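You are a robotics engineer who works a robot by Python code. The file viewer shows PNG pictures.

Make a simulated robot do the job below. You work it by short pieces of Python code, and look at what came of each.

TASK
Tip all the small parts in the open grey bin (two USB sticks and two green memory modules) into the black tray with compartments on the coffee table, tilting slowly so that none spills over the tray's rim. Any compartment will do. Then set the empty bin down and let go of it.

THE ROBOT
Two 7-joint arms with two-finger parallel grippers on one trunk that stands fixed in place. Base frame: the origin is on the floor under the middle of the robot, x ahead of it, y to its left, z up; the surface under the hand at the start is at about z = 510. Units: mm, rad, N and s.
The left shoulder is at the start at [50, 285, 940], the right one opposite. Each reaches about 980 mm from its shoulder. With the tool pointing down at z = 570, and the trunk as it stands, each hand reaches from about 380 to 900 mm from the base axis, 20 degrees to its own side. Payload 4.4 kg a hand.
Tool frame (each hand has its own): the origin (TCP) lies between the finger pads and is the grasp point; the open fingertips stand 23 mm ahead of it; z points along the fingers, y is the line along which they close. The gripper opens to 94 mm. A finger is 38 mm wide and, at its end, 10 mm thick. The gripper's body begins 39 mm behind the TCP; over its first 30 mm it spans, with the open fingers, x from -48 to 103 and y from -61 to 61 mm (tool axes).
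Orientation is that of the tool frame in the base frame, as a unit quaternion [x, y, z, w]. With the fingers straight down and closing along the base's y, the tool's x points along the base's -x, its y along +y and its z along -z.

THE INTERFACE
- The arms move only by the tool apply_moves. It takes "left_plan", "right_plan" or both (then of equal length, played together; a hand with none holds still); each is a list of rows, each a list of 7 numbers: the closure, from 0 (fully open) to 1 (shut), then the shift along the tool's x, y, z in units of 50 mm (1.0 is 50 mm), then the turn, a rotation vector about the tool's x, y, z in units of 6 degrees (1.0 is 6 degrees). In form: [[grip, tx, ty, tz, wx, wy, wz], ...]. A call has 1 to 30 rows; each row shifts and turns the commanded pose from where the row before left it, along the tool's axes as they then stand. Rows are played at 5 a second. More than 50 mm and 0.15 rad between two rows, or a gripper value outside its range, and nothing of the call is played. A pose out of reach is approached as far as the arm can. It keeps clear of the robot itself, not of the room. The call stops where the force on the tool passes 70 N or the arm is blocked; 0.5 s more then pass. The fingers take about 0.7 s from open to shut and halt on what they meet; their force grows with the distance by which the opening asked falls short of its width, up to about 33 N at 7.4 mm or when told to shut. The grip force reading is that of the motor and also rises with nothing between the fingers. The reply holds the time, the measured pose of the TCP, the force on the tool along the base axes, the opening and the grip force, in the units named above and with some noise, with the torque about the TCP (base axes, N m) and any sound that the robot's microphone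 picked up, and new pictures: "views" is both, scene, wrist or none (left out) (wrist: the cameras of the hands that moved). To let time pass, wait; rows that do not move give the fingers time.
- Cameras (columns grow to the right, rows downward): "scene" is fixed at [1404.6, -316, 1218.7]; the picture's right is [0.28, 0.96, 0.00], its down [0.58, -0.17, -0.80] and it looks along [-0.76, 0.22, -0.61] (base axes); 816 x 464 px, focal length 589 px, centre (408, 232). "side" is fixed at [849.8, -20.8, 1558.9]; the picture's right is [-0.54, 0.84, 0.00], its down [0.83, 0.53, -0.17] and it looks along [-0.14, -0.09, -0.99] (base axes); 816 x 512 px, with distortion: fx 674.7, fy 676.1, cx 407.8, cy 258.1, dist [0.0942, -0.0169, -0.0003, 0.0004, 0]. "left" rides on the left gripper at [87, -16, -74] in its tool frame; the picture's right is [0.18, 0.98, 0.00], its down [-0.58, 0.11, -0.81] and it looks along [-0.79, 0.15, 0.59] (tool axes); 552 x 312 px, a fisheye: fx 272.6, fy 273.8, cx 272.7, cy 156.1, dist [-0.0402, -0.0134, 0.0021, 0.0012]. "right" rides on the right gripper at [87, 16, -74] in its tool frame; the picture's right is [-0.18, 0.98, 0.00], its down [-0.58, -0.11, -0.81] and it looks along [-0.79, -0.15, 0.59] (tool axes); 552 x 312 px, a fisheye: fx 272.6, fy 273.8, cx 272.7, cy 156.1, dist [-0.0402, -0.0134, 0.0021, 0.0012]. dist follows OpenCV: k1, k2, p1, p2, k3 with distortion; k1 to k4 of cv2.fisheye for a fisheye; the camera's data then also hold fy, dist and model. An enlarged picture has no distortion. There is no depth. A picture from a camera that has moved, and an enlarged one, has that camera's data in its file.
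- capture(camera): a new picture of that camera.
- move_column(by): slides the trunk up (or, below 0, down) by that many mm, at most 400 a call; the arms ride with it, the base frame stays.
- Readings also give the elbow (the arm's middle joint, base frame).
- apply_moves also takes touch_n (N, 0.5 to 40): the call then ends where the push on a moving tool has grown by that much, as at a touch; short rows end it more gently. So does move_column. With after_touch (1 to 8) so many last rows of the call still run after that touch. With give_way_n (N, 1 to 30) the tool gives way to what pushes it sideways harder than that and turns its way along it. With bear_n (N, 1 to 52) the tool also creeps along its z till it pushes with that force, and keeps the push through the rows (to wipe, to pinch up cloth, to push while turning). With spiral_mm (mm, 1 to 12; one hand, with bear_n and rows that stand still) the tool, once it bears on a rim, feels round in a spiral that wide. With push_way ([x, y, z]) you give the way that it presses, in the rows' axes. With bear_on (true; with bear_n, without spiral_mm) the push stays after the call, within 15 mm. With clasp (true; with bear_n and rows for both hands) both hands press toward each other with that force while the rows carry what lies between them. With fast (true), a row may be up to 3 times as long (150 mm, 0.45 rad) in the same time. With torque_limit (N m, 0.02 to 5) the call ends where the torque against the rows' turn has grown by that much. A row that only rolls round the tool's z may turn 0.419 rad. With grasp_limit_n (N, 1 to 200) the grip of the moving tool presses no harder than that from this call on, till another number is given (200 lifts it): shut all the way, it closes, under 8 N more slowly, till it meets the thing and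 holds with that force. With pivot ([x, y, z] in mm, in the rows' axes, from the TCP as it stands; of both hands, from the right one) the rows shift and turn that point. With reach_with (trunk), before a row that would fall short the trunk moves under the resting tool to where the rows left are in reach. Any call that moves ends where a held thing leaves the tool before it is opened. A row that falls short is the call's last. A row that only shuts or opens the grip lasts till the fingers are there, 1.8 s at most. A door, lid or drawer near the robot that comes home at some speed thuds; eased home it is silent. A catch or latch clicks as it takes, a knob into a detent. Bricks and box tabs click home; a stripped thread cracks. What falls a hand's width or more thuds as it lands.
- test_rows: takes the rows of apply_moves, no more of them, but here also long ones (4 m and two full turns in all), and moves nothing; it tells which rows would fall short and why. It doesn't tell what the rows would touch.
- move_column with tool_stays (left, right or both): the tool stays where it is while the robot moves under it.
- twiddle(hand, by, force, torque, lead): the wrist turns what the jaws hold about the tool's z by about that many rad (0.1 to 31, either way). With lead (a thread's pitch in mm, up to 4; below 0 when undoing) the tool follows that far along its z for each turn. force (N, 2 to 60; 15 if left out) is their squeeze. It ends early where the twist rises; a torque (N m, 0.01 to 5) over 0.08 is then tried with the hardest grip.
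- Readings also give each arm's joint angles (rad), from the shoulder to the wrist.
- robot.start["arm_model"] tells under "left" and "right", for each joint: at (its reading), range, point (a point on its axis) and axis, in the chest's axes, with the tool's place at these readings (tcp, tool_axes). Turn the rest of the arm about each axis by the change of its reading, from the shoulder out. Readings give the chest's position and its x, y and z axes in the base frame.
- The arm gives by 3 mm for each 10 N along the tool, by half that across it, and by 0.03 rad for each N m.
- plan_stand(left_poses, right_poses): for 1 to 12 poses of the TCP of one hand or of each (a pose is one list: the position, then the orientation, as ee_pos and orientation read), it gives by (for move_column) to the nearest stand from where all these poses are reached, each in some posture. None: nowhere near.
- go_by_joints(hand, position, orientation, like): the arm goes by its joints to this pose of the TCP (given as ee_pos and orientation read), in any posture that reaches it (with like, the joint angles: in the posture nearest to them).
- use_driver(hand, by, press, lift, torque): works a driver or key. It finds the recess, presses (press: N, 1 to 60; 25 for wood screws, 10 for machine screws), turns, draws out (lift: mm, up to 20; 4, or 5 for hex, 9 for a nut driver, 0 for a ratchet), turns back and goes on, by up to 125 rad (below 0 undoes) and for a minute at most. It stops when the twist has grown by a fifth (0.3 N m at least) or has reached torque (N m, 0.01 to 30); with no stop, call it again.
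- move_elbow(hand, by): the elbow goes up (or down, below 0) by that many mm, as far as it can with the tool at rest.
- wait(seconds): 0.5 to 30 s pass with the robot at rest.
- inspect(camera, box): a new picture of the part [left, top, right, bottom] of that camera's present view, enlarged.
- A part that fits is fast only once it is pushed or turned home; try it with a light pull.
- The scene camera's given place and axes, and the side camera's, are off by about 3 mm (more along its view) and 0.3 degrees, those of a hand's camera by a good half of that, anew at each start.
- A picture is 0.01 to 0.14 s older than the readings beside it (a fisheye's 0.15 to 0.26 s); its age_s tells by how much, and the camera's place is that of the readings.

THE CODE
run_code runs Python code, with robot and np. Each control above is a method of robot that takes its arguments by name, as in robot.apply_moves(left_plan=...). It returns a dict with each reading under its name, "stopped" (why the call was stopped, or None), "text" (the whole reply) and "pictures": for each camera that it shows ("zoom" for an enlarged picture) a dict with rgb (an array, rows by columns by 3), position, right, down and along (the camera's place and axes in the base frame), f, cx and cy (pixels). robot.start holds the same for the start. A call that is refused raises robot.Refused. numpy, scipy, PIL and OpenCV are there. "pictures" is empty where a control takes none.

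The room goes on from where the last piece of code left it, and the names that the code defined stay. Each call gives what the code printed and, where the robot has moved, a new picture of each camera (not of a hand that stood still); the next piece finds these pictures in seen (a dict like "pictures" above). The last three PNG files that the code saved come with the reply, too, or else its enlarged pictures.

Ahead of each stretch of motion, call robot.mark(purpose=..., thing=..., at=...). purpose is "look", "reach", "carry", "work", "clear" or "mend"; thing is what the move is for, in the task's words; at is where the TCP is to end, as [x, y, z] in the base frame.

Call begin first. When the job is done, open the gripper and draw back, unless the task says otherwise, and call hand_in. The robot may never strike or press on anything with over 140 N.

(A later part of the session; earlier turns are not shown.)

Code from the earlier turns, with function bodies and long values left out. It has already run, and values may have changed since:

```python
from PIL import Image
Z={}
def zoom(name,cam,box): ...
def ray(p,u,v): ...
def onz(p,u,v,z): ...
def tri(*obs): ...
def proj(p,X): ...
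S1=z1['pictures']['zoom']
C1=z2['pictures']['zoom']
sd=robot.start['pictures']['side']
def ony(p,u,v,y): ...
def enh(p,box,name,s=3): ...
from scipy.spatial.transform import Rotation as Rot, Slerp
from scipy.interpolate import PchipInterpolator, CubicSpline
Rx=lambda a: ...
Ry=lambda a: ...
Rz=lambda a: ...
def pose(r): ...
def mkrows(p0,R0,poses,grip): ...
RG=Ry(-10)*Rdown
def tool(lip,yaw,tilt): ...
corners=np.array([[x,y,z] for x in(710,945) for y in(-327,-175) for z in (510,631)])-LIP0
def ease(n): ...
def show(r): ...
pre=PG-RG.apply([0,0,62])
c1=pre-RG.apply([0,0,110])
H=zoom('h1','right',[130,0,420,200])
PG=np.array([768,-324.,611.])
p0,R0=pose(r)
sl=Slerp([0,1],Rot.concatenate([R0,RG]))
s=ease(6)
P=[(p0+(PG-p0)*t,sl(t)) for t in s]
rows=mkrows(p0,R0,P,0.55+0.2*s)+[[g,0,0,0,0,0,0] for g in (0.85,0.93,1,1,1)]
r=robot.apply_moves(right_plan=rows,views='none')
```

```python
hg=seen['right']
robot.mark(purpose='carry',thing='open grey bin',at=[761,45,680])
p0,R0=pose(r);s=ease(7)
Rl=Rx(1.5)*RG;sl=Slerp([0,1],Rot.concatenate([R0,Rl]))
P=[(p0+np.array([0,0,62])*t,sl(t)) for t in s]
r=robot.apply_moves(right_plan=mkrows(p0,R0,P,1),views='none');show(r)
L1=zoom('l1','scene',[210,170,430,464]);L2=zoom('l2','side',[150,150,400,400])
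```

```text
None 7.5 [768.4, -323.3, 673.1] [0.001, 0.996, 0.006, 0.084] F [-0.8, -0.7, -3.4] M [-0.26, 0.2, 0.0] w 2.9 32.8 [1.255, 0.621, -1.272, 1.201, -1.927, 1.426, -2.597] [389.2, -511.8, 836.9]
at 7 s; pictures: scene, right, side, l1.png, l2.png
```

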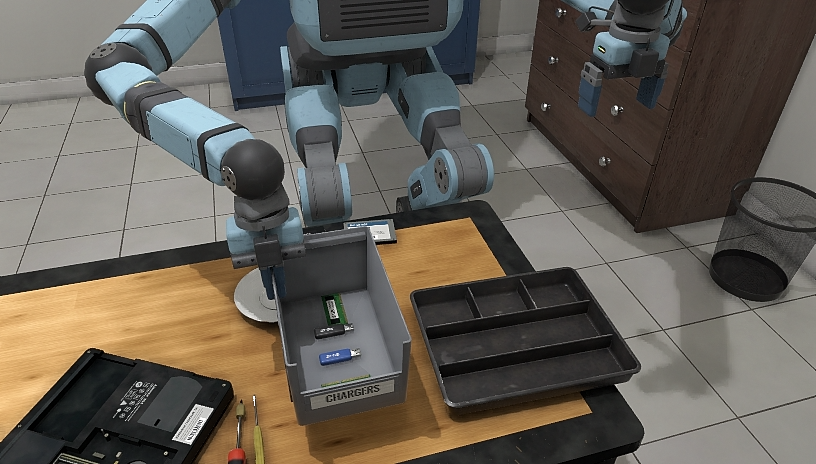

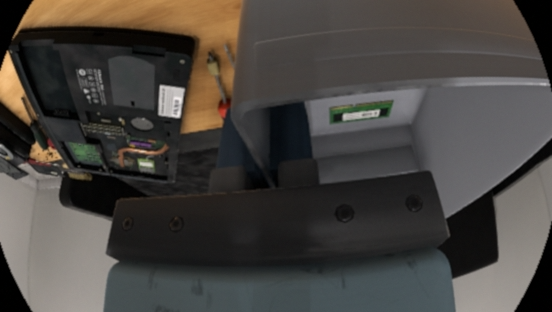

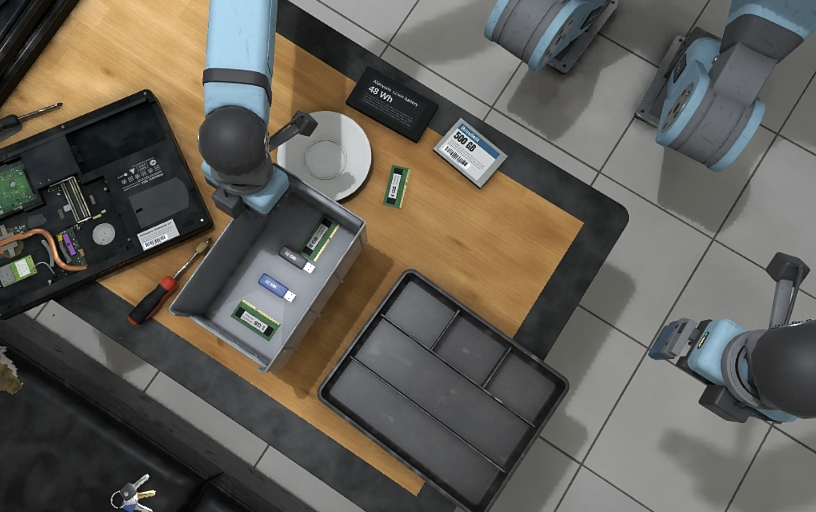

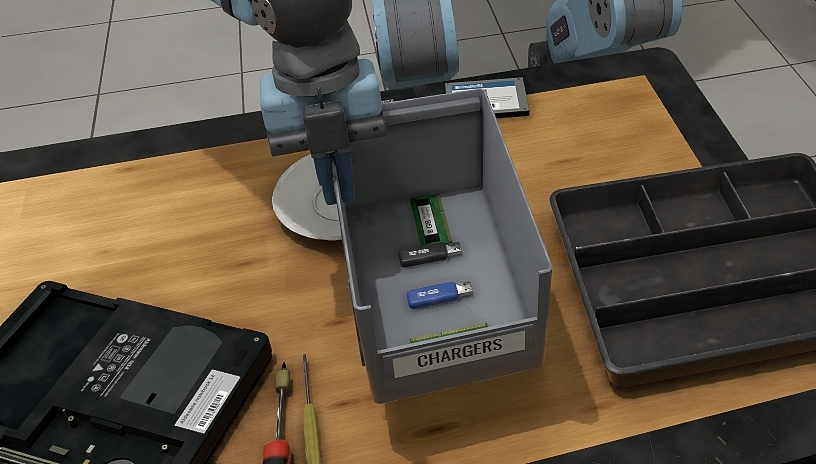

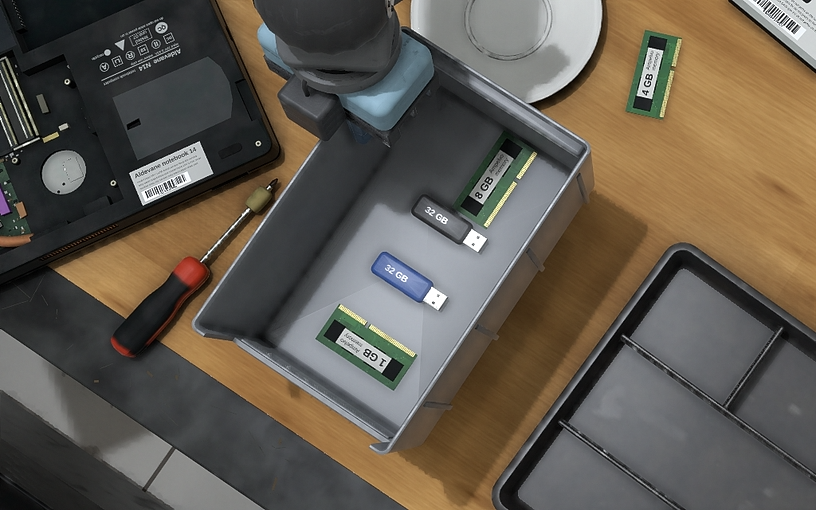

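```python
pts={}
for n,a,b in [('back +y top',(589,148),(484,91)),('front -y top',(194,324),(356,307)),('front +y top',(387,452),(550,268)),('wing -y',(206,335),(370,306)),('wing +y',(371,445),(539,272)),('lip -y',(236,340),(379,353)),('lip +y',(390,440),(537,319))]:
    pts[n]=tri((L2,*a),(L1,*b));print(n,pts[n])
rl=r
```

```text
back +y top (array([ 713. , -177.7,  690.1]), [1.9, 1.9])
front -y top (array([ 942.3, -324.5,  690.6]), [2.4, 2.4])
front +y top (array([ 941.7, -177.9,  686.8]), [2.8, 2.8])
wing -y (array([ 943.8, -314.4,  690.1]), [2.6, 2.6])
wing +y (array([ 943.7, -187.9,  687.8]), [2.1, 2.1])
lip -y (array([ 941.8, -314.2,  633.5]), [2.3, 2.3])
lip +y (array([ 940.7, -189.6,  630.3]), [1.5, 1.5])
at 7 s; pictures: none, as the robot has not moved
```

```python
pl,Rl_=pose(rl);Rb0=Rx(-0.8)*Ry(0.5);lip0=np.array([942,-251.5,632.])
tb=Rb0.inv().apply(pl-lip0);Rtb=Rb0.inv()*Rl_
def tool(lip,yaw,tilt,roll=0):
    Rb=Rz(yaw)*Rx(roll)*Ry(tilt); return np.array(lip)+Rb.apply(tb),Rb*Rtb
def binpose(r):
    p,R=pose(r);Rb=R*Rtb.inv();lip=p-Rb.apply(tb)
    print('lip',lip.round(1),'yaw,roll,tilt',Rb.as_euler('ZXY',degrees=True).round(1),'minz',(lip+Rb.apply(corners))[:,2].min().round(1))
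lipf=PchipInterpolator([5,25,50,75,95,115,130],np.array([[826,-118,636],[834,-62,626],[838,-5,608],[840,35,585],[840,45,570],[840,45,577],[840,45,590]],float))
p1,R1=tool(lipf(5),-93,5,0.5)
p0,R0=pose(r);sl=Slerp([0,1],Rot.concatenate([R0,R1]))
P=[(p0+(p1-p0)*t+np.array([-15,0,6])*4*t*(1-t),sl(t)) for t in ease(20)]
Pt=[tool(lipf(a),-93,a,0.5) for a in (15,25,40,55,75,95,115,130)]
txt=robot.test_rows(right_plan=mkrows(p0,R0,P+Pt,1))['text'];print(txt)
if 'every row is in reach' in txt:
    robot.mark(purpose='carry',thing='open grey bin',at=p1.tolist())
    r=robot.apply_moves(right_plan=mkrows(p0,R0,P,1),views='none');show(r);binpose(r)
    if r['stopped'] is None and np.linalg.norm(pose(r)[0]-p1)<8:
        robot.mark(purpose='work',thing='open grey bin',at=tool(lipf(120),-93,120)[0].tolist())
        def ramp(n,k=3):
            v=np.minimum(1,np.minimum(np.arange(1,n+1),np.arange(n,0,-1))/(k+1));return np.cumsum(v)/v.sum()
        P=[tool(lipf(a),-93,a,0.5) for a in 5+40*ramp(30)]
        r=robot.apply_moves(right_plan=mkrows(*pose(r),P,1),views='none');show(r);binpose(r)
        zoom('m2','side',[300,230,600,512])
```

```text
every row is in reach
None 12.0 [762.0, 56.0, 689.4] [0.725, 0.687, -0.02, 0.043] F [0.3, -0.3, -3.7] M [0.21, 0.27, -0.01] w 2.9 33.0 [1.33, -0.195, -1.206, 0.588, -2.129, 1.628, -0.785] [449.6, -185.9, 852.1]
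lip [ 826.4 -117.2  636.2] yaw,roll,tilt [-92.8   0.5   5.1] minz 570.6
None 18.3 [770.4, 85.0, 760.2] [0.699, 0.65, 0.225, -0.194] F [0.5, 0.5, -3.9] M [-0.03, 0.28, 0.0] w 2.9 32.7 [1.227, -0.063, -0.873, 0.846, -1.904, 1.375, -0.805] [449.0, -241.2, 809.1]
lip [837.3 -15.8 610.7] yaw,roll,tilt [-93.5   0.2  44.7] minz 562.8
at 18 s; pictures: scene, right, side, m2.png
```

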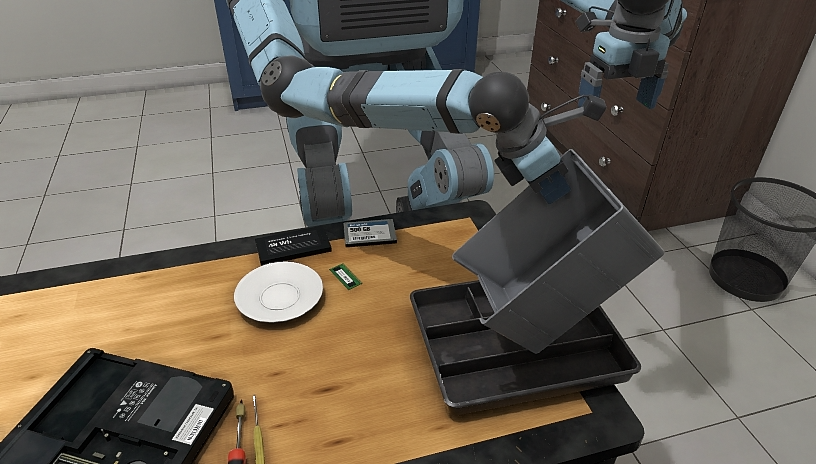

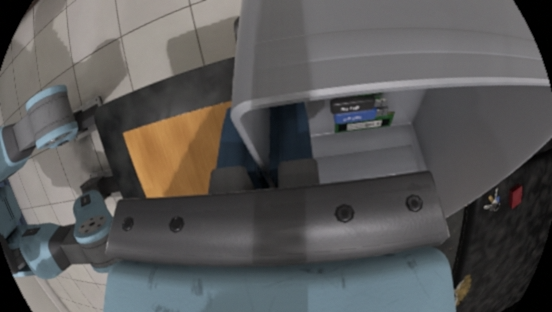

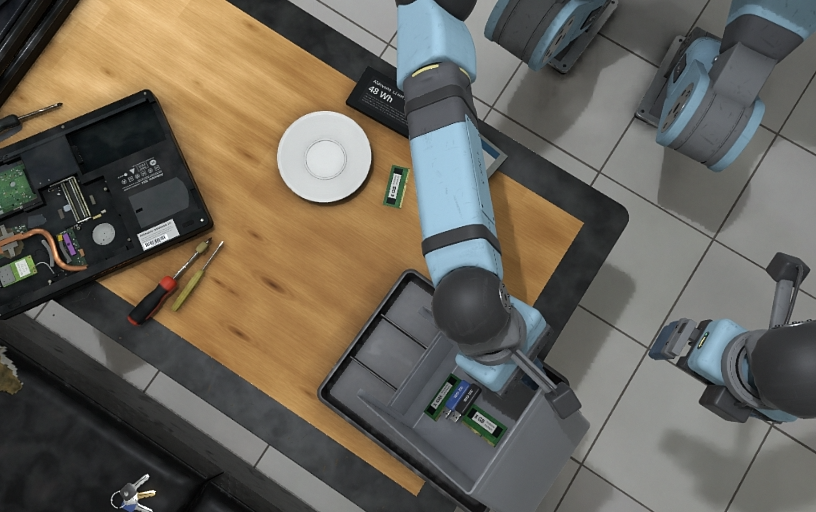

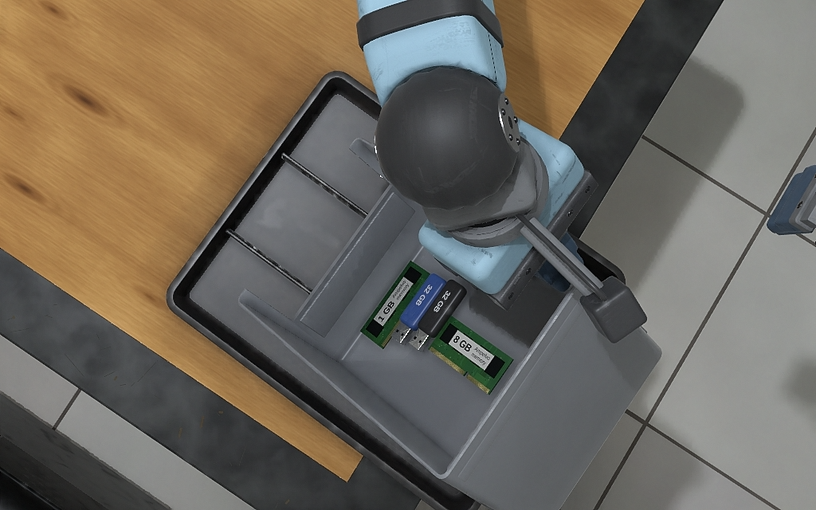

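```python
lipf2=PchipInterpolator([44.7,60,75,90,100,115,130,145],np.array([[837.3,-15.8,610.7],[840,35,595],[842,72,575],[842,80,560],[842,80,564],[842,78,577],[842,75,590],[842,70,622]],float))
Pt=[tool(lipf2(a),-93,a,0.5) for a in (52,60,68,75,82,90,100,115,130,145)]
txt=robot.test_rows(right_plan=mkrows(*pose(r),Pt,1))['text'];print(txt)
if 'every row is in reach' in txt:
    robot.mark(purpose='work',thing='open grey bin',at=tool(lipf2(120),-93,120)[0].tolist())
    P=[tool(lipf2(a),-93,a,0.5) for a in 44.7+(78-44.7)*ramp(26,2)]
    r=robot.apply_moves(right_plan=mkrows(*pose(r),P,1),views='none');show(r);binpose(r)
    zoom('m1','scene',[390,130,700,430]);zoom('m2','side',[300,230,640,512])
```

```text
every row is in reach
None 24.6 [768.5, 76.2, 749.6] [0.605, 0.567, 0.414, -0.376] F [0.0, 0.1, -4.1] M [-0.18, 0.27, 0.0] w 2.9 33.1 [1.004, -0.026, -0.621, 0.946, -1.63, 1.136, -1.082] [411.9, -261.7, 726.5]
lip [842.6  74.5 572.2] yaw,roll,tilt [-92.8   0.6  78.1] minz 556.1
at 25 s; pictures: scene, right, side, m1.png, m2.png
```

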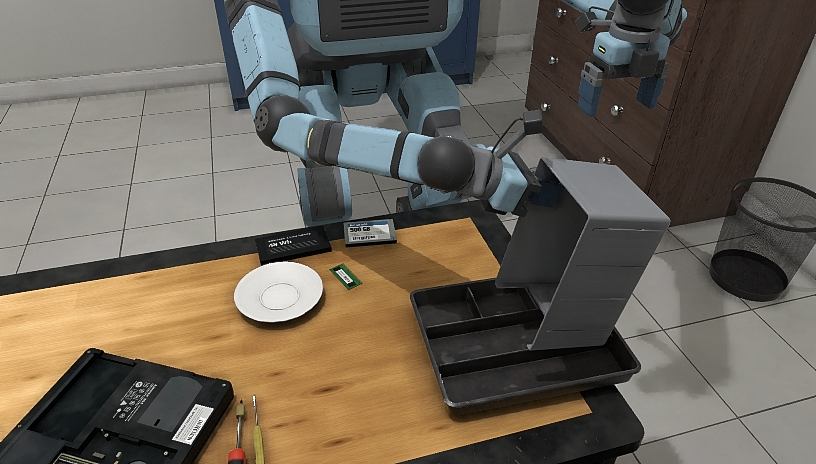

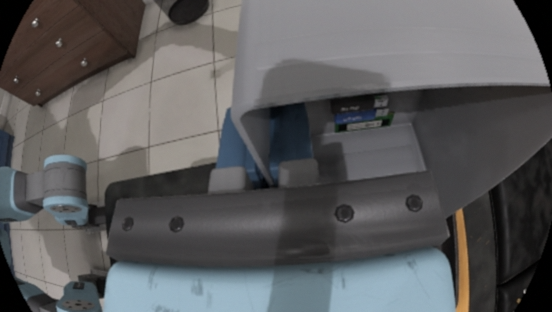

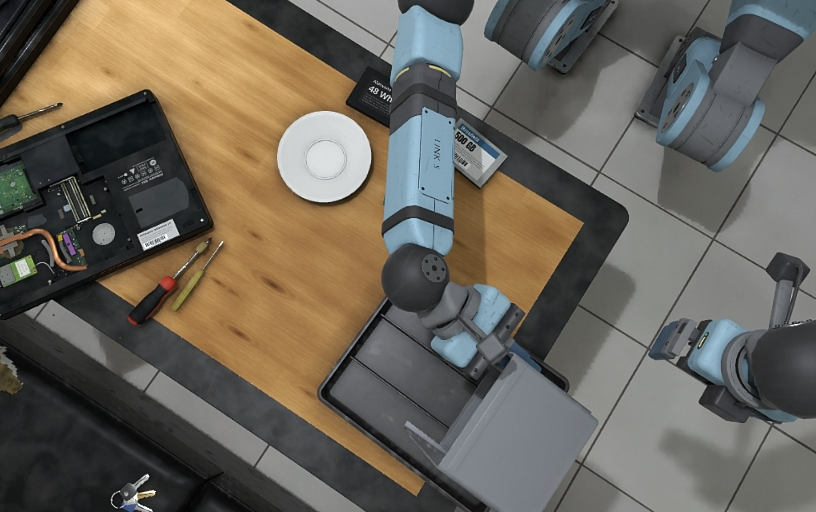

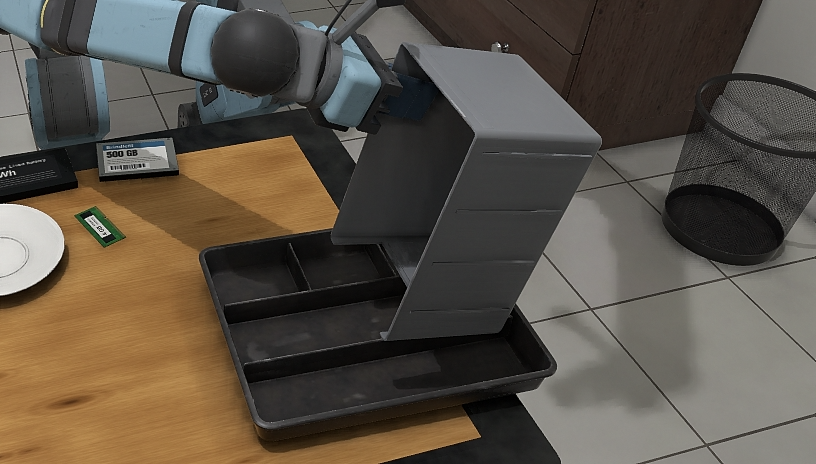

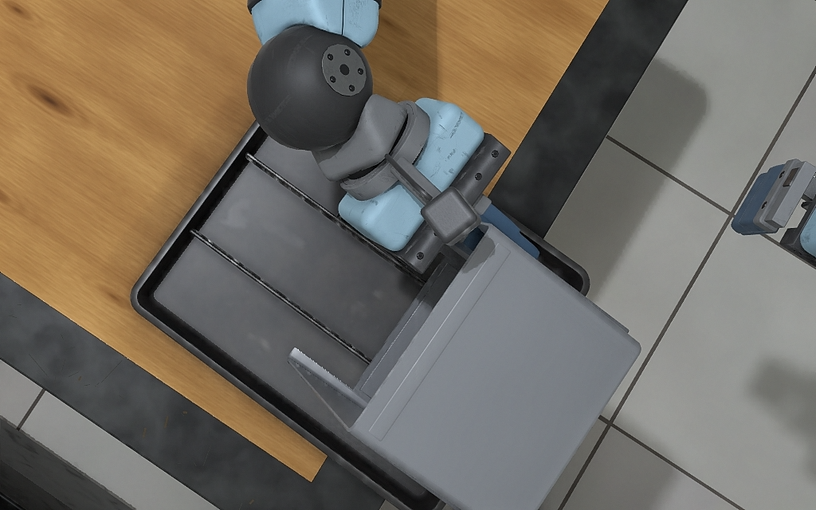

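```python
w,_=tri((Z['m2'],291,358),(Z['m1'],386,339));print('far front top corner',w,_)
p,R=pose(r);Rb=R*Rtb.inv();lip=p-Rb.apply(tb);e=lip+Rb.apply([0,73.5,56]);print('expected',e.round(1))
if np.linalg.norm(w-e)<8:
    P=[tool(lipf2(a),-93,a,0.5) for a in 78+(100-78)*ramp(30,2)]
    r=robot.apply_moves(right_plan=mkrows(*pose(r),P,1),views='none');show(r);binpose(r);print(r['text'][-300:])
    zoom('m1','scene',[390,130,700,430]);zoom('m3','right',[280,70,480,200])
```

```text
far front top corner [909.3  11.4 575.8] [2.8, 2.8]
expected [913.2  16.2 584.4]
at 25 s; pictures: none, as the robot has not moved
```

```python
N1=zoom('n1','scene',[480,140,690,370]);N2=zoom('n2','side',[390,340,620,512])
a=np.hstack([hg['rgb'][60:230,220:550],seen['right']['rgb'][60:230,220:550]])
Image.fromarray(a).resize((1320*1,340),Image.BICUBIC).save('cmp.png')
```

```text
at 25 s; pictures: n1.png, n2.png, cmp.png
```

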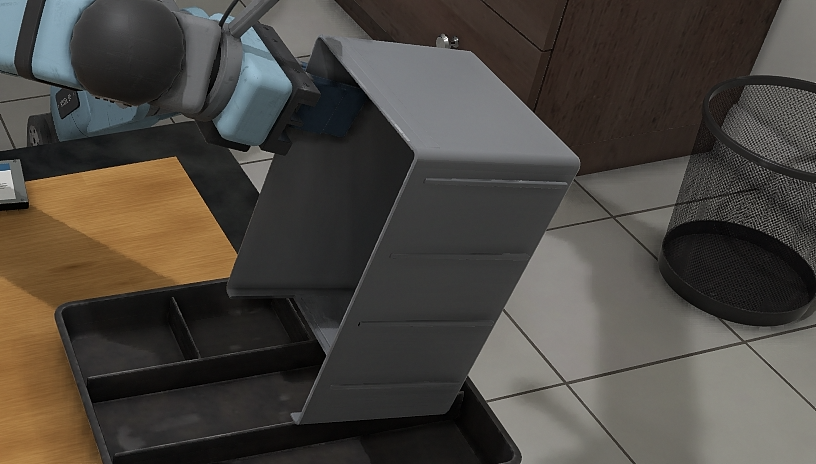

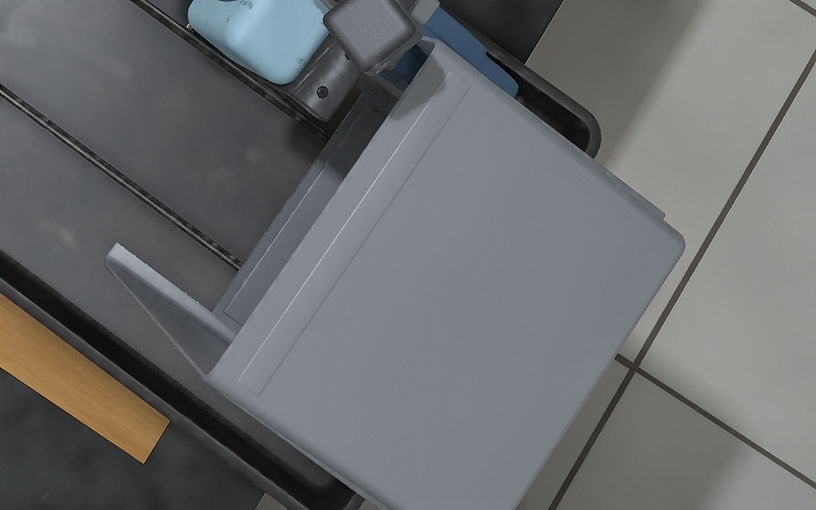

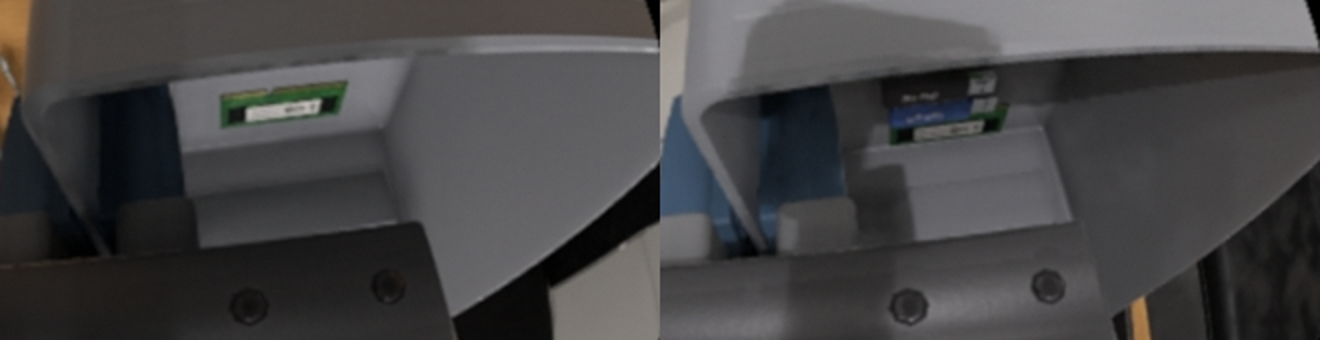

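```python
from scipy.optimize import least_squares
M={'b-t':[712.1,-323.8,630.6],'b+t':[711.4,-178.6,630],'f-t':[943.1,-324.1,630.9],'f+t':[942.3,-177.7,629.5],'w+':[944.3,-187.8,631.3]}
M={k:np.array(v)-[942.5,-251.5,574.4] for k,v in M.items()}
obs=[('b+t',N2,207,378),('b+t',N1,414,153),('b-t',N2,436,42),('b-t',N1,320,38),('f+t',N2,107,260),('f+t',N1,299,423),('w+',N2,118,243),('w+',N1,292,412)]
X={k:tri(*[(o[1],o[2],o[3]) for o in obs if o[0]==k])[0] for k in ('b+t','b-t','f+t','w+')}
for k in X: print(k,X[k],(lip+Rb.apply(M[k])).round(1))
Am=np.array([M[k] for k in X]);Bm=np.array([X[k] for k in X])
Rf,rs=Rot.align_vectors(Bm-Bm.mean(0),Am-Am.mean(0));lf=Bm.mean(0)-Rf.apply(Am.mean(0))
print(rs,lf.round(1),np.degrees((Rf*Rb.inv()).as_rotvec()).round(2),Rf.as_euler('ZXY',degrees=True).round(1),(lf+Rf.apply(corners))[:,2].min())
```

```text
b+t [910.9  54.8 803. ] [912.8  64.2 810.5]
b-t [764.8  63.7 798.7] [767.7  70.6 808.5]
f+t [910.4  10.5 576.2] [913.6  17.1 584.4]
w+ [900.7  10.1 577.3] [903.4  15.4 582.7]
3.4784682418586597 [841.4  69.7 564.7] [ 0.77 -0.36 -1.08] [-93.9   0.9  78.9] 549.061192373397
at 25 s; pictures: none, as the robot has not moved
```

```python
s=ramp(30,2)
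P=[tool(lipf2(78+22*t)+np.array([1,2,5])*min(1,4*t),-93,78+22*t,0.5) for t in s]
r=robot.apply_moves(right_plan=mkrows(*pose(r),P,1),views='none');show(r);binpose(r);print(r['text'][-300:])
zoom('m1','scene',[390,130,700,430]);zoom('m3','right',[280,70,480,200]);
```

```text
None 31.0 [766.6, 15.9, 733.3] [0.518, 0.48, 0.522, -0.478] F [0.4, 0.4, -2.4] M [-0.23, 0.27, 0.01] w 2.9 32.4 [0.843, -0.021, -0.387, 0.962, -1.374, 1.162, -1.37] [376.9, -269.0, 675.7]
lip [844.6  80.5 569.8] yaw,roll,tilt [-93.2   0.6 100.3] minz 557.0
3, -0.021, -0.387, 0.962, -1.374, 1.162, -1.37]
right_elbow: [376.9, -269.0, 675.7]
right joints allow a turn about the tool's z of: [5.061, -1.571]
trunk travel left (down, up): [-19.0, 544.0]
chest position: [-0.8, -0.5, 941.5]
chest axes: [[1.0, 0.0, -0.0005], [0.0, 1.0, 0.0], [0.0005, 0.0, 1.0]]
at 31 s; pictures: scene, right, side, m1.png, m3.png
```

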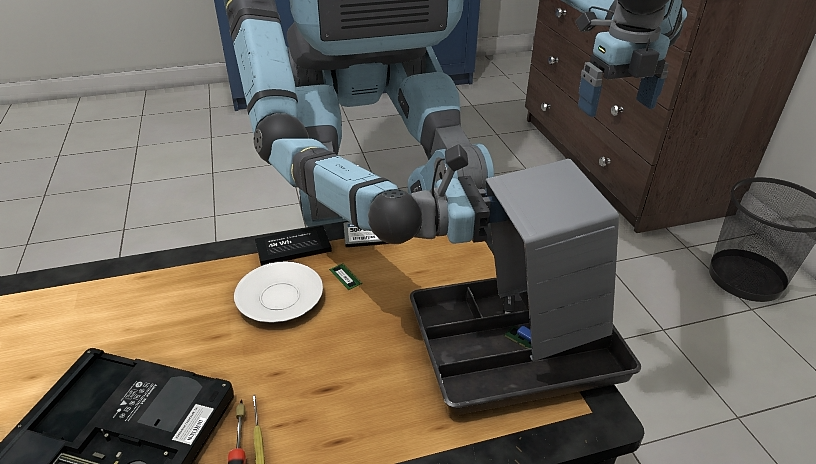

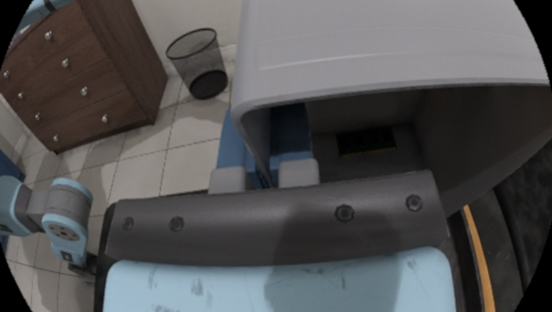

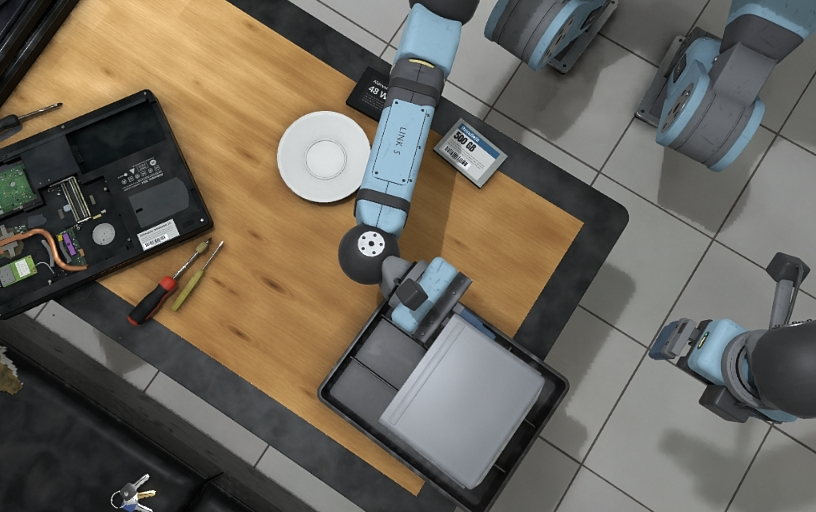

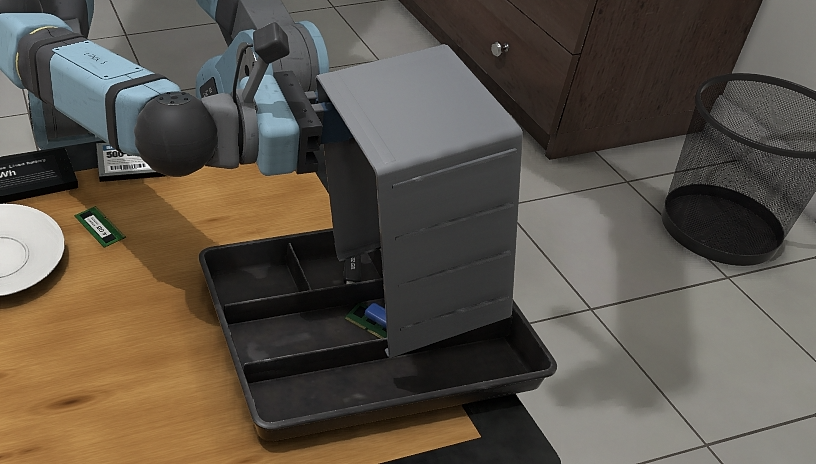

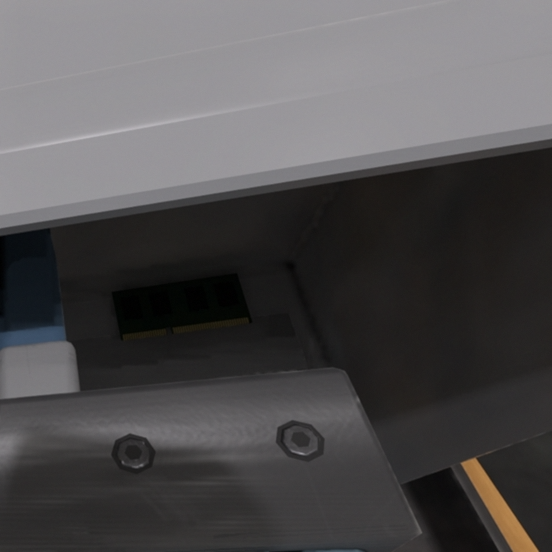

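```python
off=np.array([3,6,5.])
s=ramp(26,2)
P=[tool(lipf2(100.3+21.7*t)+np.array([2,1,5])*(1-t)+off*t,-93,100.3+21.7*t,0.5) for t in s]
r=robot.apply_moves(right_plan=mkrows(*pose(r),P,1),views='none');show(r);binpose(r)
zoom('m1','scene',[400,260,650,420]);zoom('m3','right',[280,70,480,200]);
```

```text
None 36.5 [764.1, -34.8, 713.9] [0.415, 0.379, 0.605, -0.564] F [-0.4, -0.3, -3.4] M [-0.24, 0.28, 0.0] w 2.9 32.8 [0.778, -0.059, -0.188, 0.841, -1.103, 1.316, -1.613] [355.8, -254.1, 657.6]
lip [843.8  85.4 586.6] yaw,roll,tilt [-93.1   0.3 121.8] minz 555.1
at 36 s; pictures: scene, right, side, m1.png, m3.png
```

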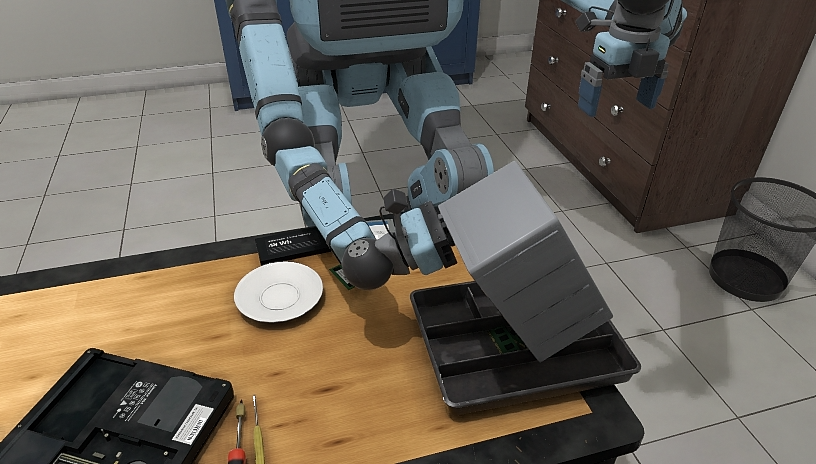

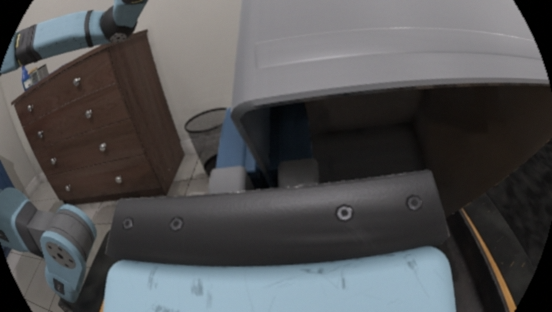

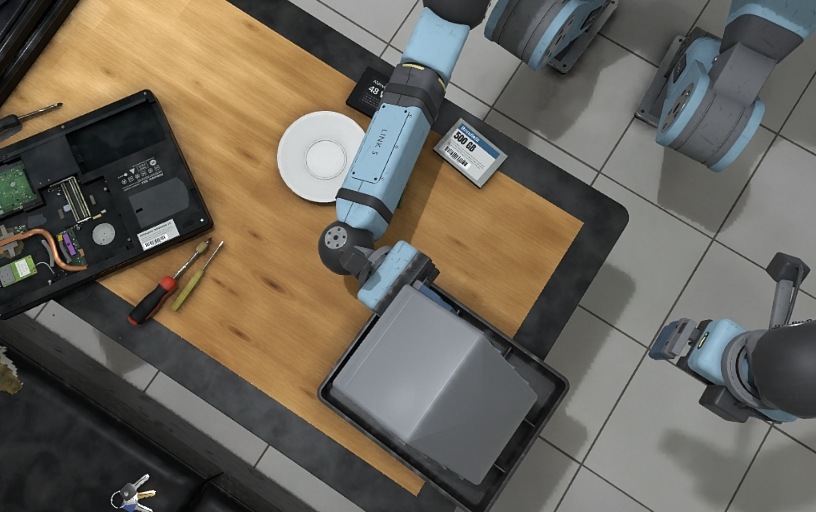

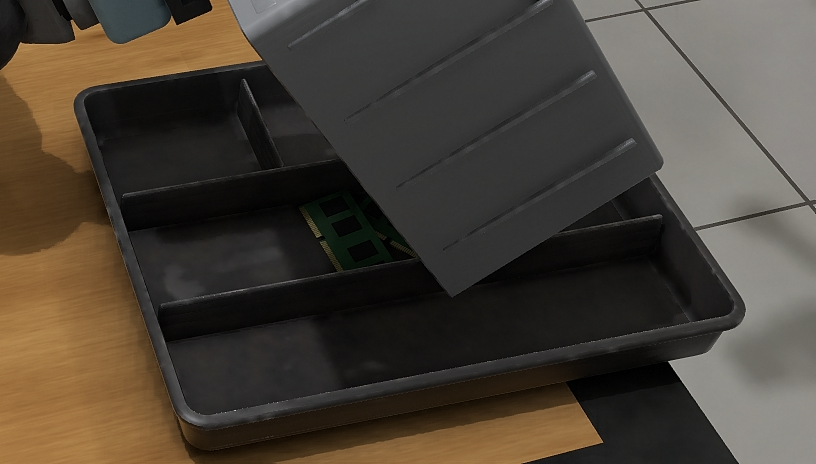

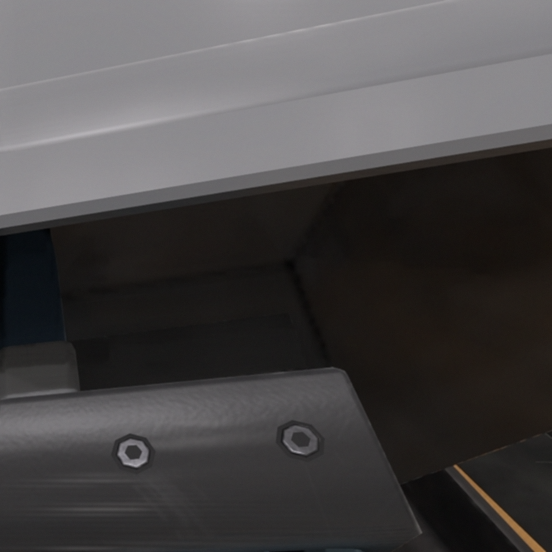

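```python
p0,R0=pose(r)
tk=[0,0.2,0.4,0.6,0.8,1.0]
ft=PchipInterpolator(tk,[121.8,94,66,39,15,0]);fy=PchipInterpolator(tk,[-93.1,-86,-68,-45,-21,0])
fp=PchipInterpolator(tk,np.array([p0,[760,-65,752],[754,-135,762],[754,-220,744],[761,-292,702],[768,-324,652]]))
P=[]
for t in ramp(30,4):
    Rb=Rz(fy(t))*Rx(0.4)*Ry(ft(t));p=fp(t);P.append((p,Rb*Rtb))
    c=p-Rb.apply(tb)+Rb.apply(corners);i=c[:,2].argmin()
    if len(P)%3==0:print(round(t,2),c[i].round(),'maxy',c[:,1].max().round())
rows=mkrows(p0,R0,P,1);a=np.array(rows);print(np.linalg.norm(a[:,1:4],axis=1).max()*50,np.linalg.norm(a[:,4:],axis=1).max()*6)
mz=[(p-(R*Rtb.inv()).apply(tb)+(R*Rtb.inv()).apply(corners))[:,2].min() for p,R in P];print(np.round(mz))
txt=robot.test_rows(right_plan=rows)['text'];print(txt)
if 'every row is in reach' in txt and min(mz[2:25])>556:
    robot.mark(purpose='carry',thing='empty bin',at=[768,-324,611])
    r=robot.apply_moves(right_plan=rows,views='none');show(r);binpose(r)
    zoom('m1','scene',[400,260,650,420]);zoom('m2','side',[300,250,590,512]);zoom('m3','scene',[210,200,430,464])
```

```text
0.05 [763.  21. 559.] maxy 130.0
0.15 [758. -41. 571.] maxy 83.0
0.27 [742.  -0. 572.] maxy 46.0
0.38 [ 741. -101.  560.] maxy 33.0
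0.5 [ 766. -200.  554.] maxy 3.0
0.62 [ 809. -281.  553.] maxy -43.0
0.73 [ 865. -334.  556.] maxy -96.0
0.85 [ 909. -346.  556.] maxy -137.0
0.95 [ 936. -336.  552.] maxy -166.0
1.0 [ 709. -327.  548.] maxy -175.0
17.546284851444398 6.902661717774011
[556. 557. 559. 562. 566. 571. 575. 578. 572. 567. 563. 560. 558. 556.
 554. 552. 552. 553. 554. 555. 556. 556. 556. 556. 556. 554. 552. 551.
 549. 548.]
every row is in reach
at 36 s; pictures: scene, side
```

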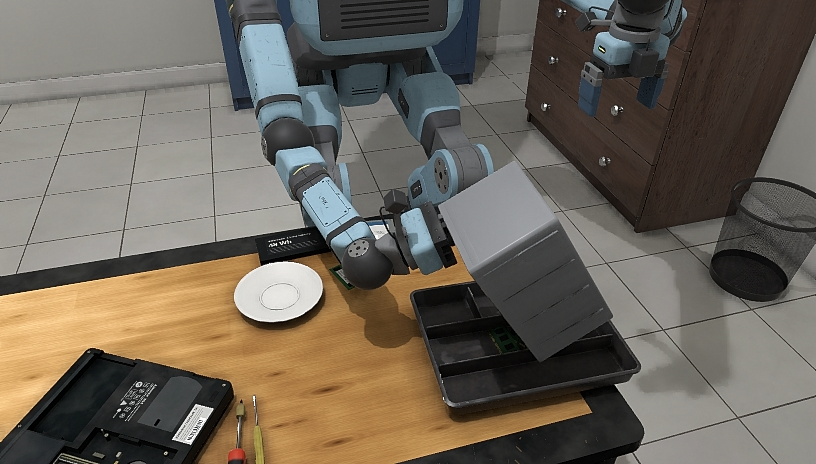

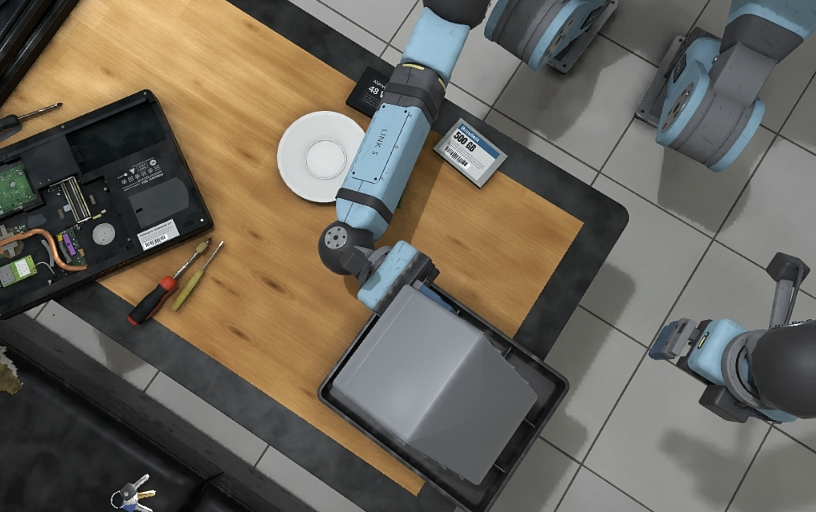

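```python
print('saucer',onz(sd,325,158,522),onz(sd,349,199,525))
fp=PchipInterpolator(tk,np.array([p0,[760,-65,760],[754,-135,787],[754,-220,767],[762,-290,715],[770,-322,645]]))
P=[(fp(t),Rz(fy(t))*Rx(0.4)*Ry(ft(t))*Rtb) for t in ramp(30,4)]
rows=mkrows(p0,R0,P,1)
mz=[(p-(R*Rtb.inv()).apply(tb)+(R*Rtb.inv()).apply(corners))[:,2].min() for p,R in P];print(np.round(mz))
txt=robot.test_rows(right_plan=rows)['text'];print(txt)
if 'every row is in reach' in txt and min(mz[5:22])>570:
    robot.mark(purpose='carry',thing='empty bin',at=[770,-322,611])
    r=robot.apply_moves(right_plan=rows,views='none');show(r);binpose(r)
    zoom('m1','scene',[400,260,650,420]);zoom('m2','side',[300,250,590,512]);zoom('m3','scene',[210,200,430,464])
```

```text
saucer [ 633.98951243 -317.17470072  522.        ] [ 669.69559675 -247.29537873  525.        ]
[556. 557. 560. 564. 569. 575. 582. 589. 587. 586. 586. 585. 583. 580.
 578. 576. 576. 576. 576. 575. 573. 571. 569. 566. 562. 556. 551. 546.
 543. 541.]
every row is in reach
None 42.8 [770.8, -323.1, 643.5] [0.001, 0.996, 0.016, 0.092] F [0.5, 0.8, -3.6] M [-0.2, 0.19, -0.01] w 2.9 33.2 [1.199, 0.607, -1.241, 1.175, -1.958, 1.377, -2.615] [387.9, -509.8, 816.0]
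lip [ 944.9 -250.2  606.6] yaw,roll,tilt [ 0.1  0.3 -0.4] minz 539.5
at 43 s; pictures: scene, right, side, m1.png, m2.png, m3.png
```

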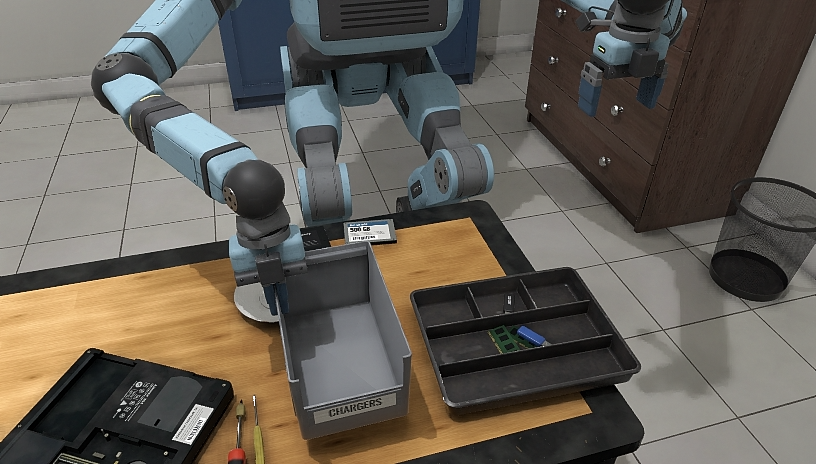

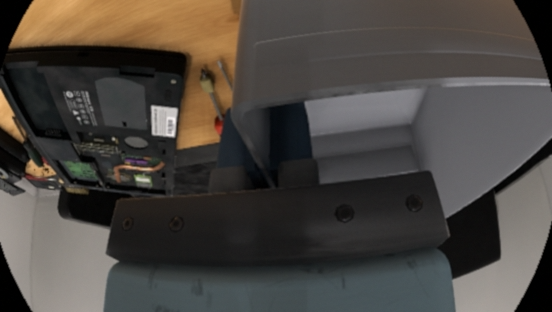

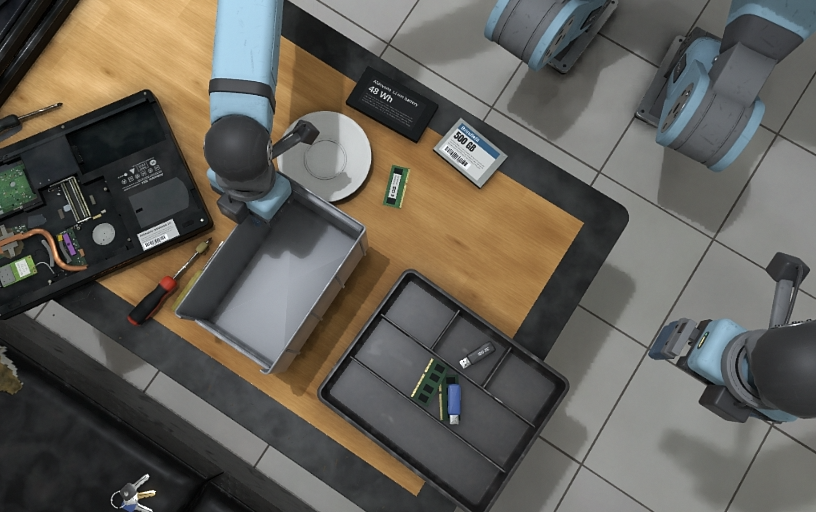

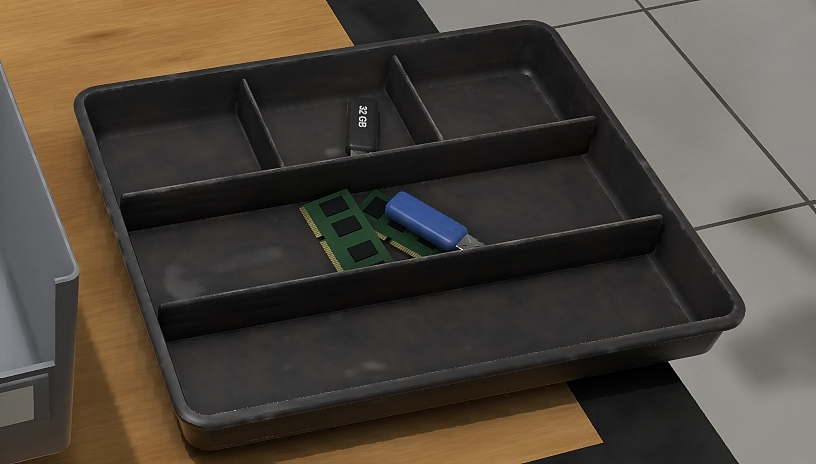

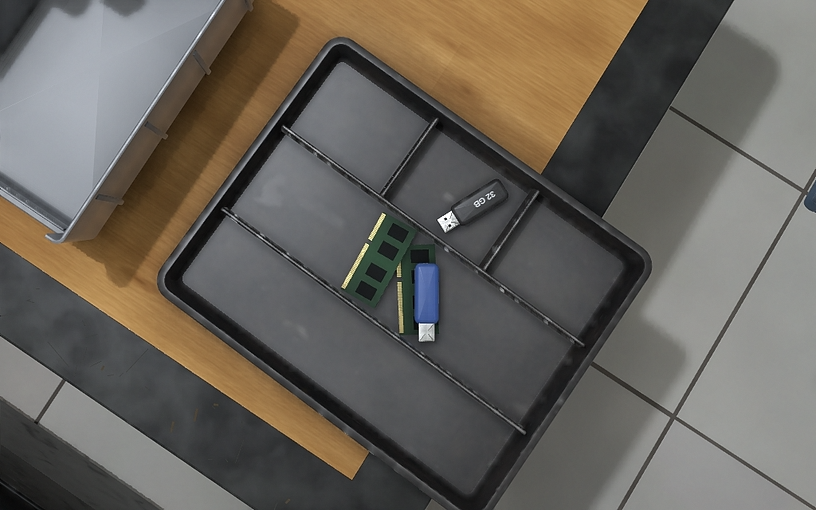

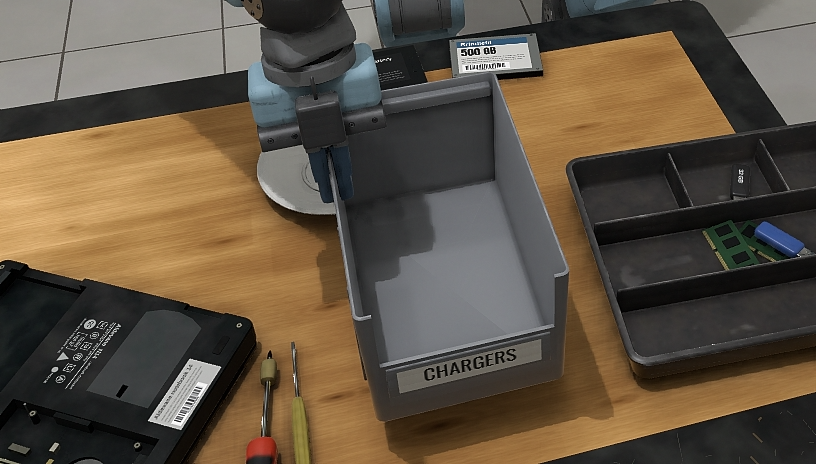

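```python
p0,R0=pose(r);p1=np.array([773,-322,609.5])
P=[(p0+(p1-p0)*t,R0) for t in ease(9)]
robot.mark(purpose='carry',thing='empty bin',at=p1.tolist())
r=robot.apply_moves(right_plan=mkrows(p0,R0,P,1),touch_n=5,views='none');show(r);binpose(r)
```

```text
None 45.0 [772.3, -322.7, 610.8] [0.001, 0.996, 0.016, 0.092] F [-0.7, -0.1, -3.2] M [-0.24, 0.11, 0.03] w 2.9 33.2 [1.168, 0.586, -1.255, 1.129, -1.97, 1.326, -2.627] [386.1, -503.2, 806.0]
lip [ 946.4 -249.8  573.9] yaw,roll,tilt [ 0.1  0.3 -0.4] minz 506.8
at 45 s; pictures: scene, right, side
```

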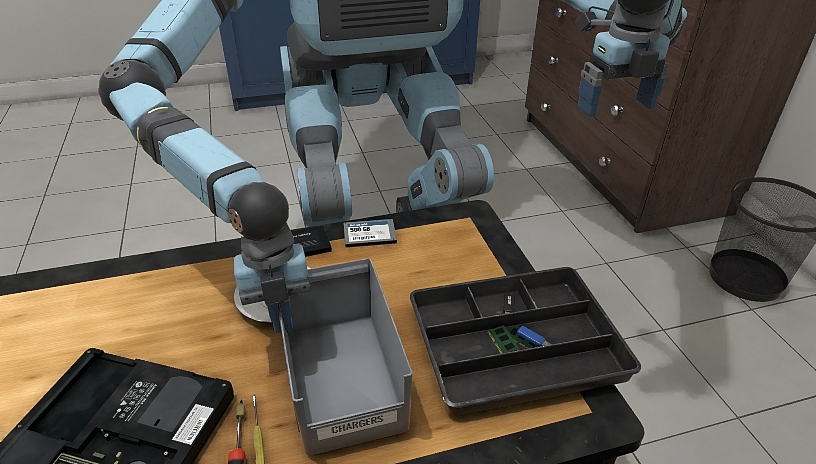

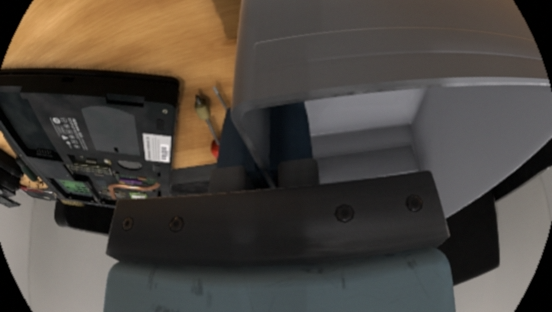

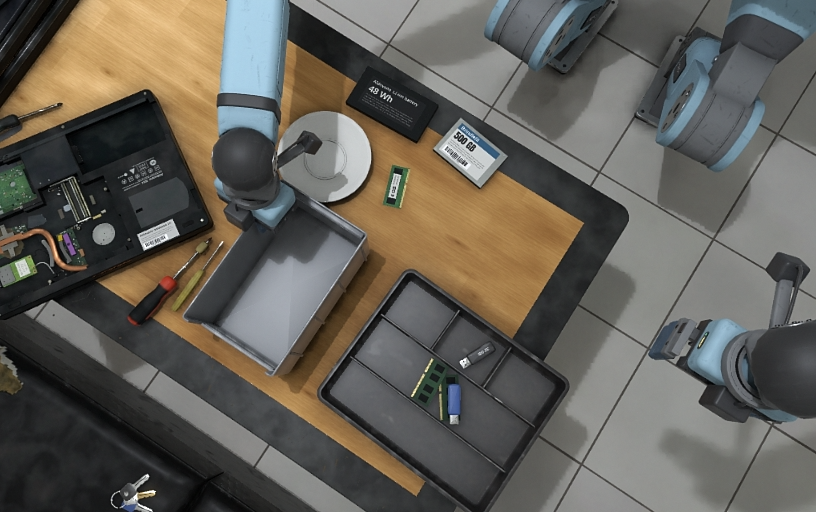

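```python
p0,R0=pose(r);pd=p0-[0,0,1.2];pe=np.array([705,-345,790.]);c1=pd+[-8,0,125]
P=[(pd,R0)]*6+[((1-t)**2*pd+2*t*(1-t)*c1+t*t*pe,R0) for t in ease(9)]
g=[1,1,0.88,0.72,0.6,0.5]+list(np.linspace(0.45,0,9))
robot.mark(purpose='clear',thing='empty bin',at=pe.tolist())
r=robot.apply_moves(right_plan=mkrows(p0,R0,P,g),views='none');show(r)
zoom('m1','scene',[210,200,660,464]);zoom('m2','side',[120,60,600,512])
e=robot.capture(camera='side')['pictures']['side']
Image.fromarray(np.clip(np.abs(e['rgb'].astype(int)-sd['rgb'])*3,0,255).astype(np.uint8)).save('diff.png')
```

```text
None 49.6 [705.3, -346.7, 789.9] [0.002, 0.996, 0.015, 0.092] F [-0.2, -0.5, 0.8] M [0.02, -0.02, 0.0] w 94.0 0.0 [1.318, 0.791, -1.162, 1.492, -1.855, 1.613, -2.503] [352.8, -569.5, 869.2]
at 50 s; pictures: scene, right, side, m1.png, m2.png, diff.png
```

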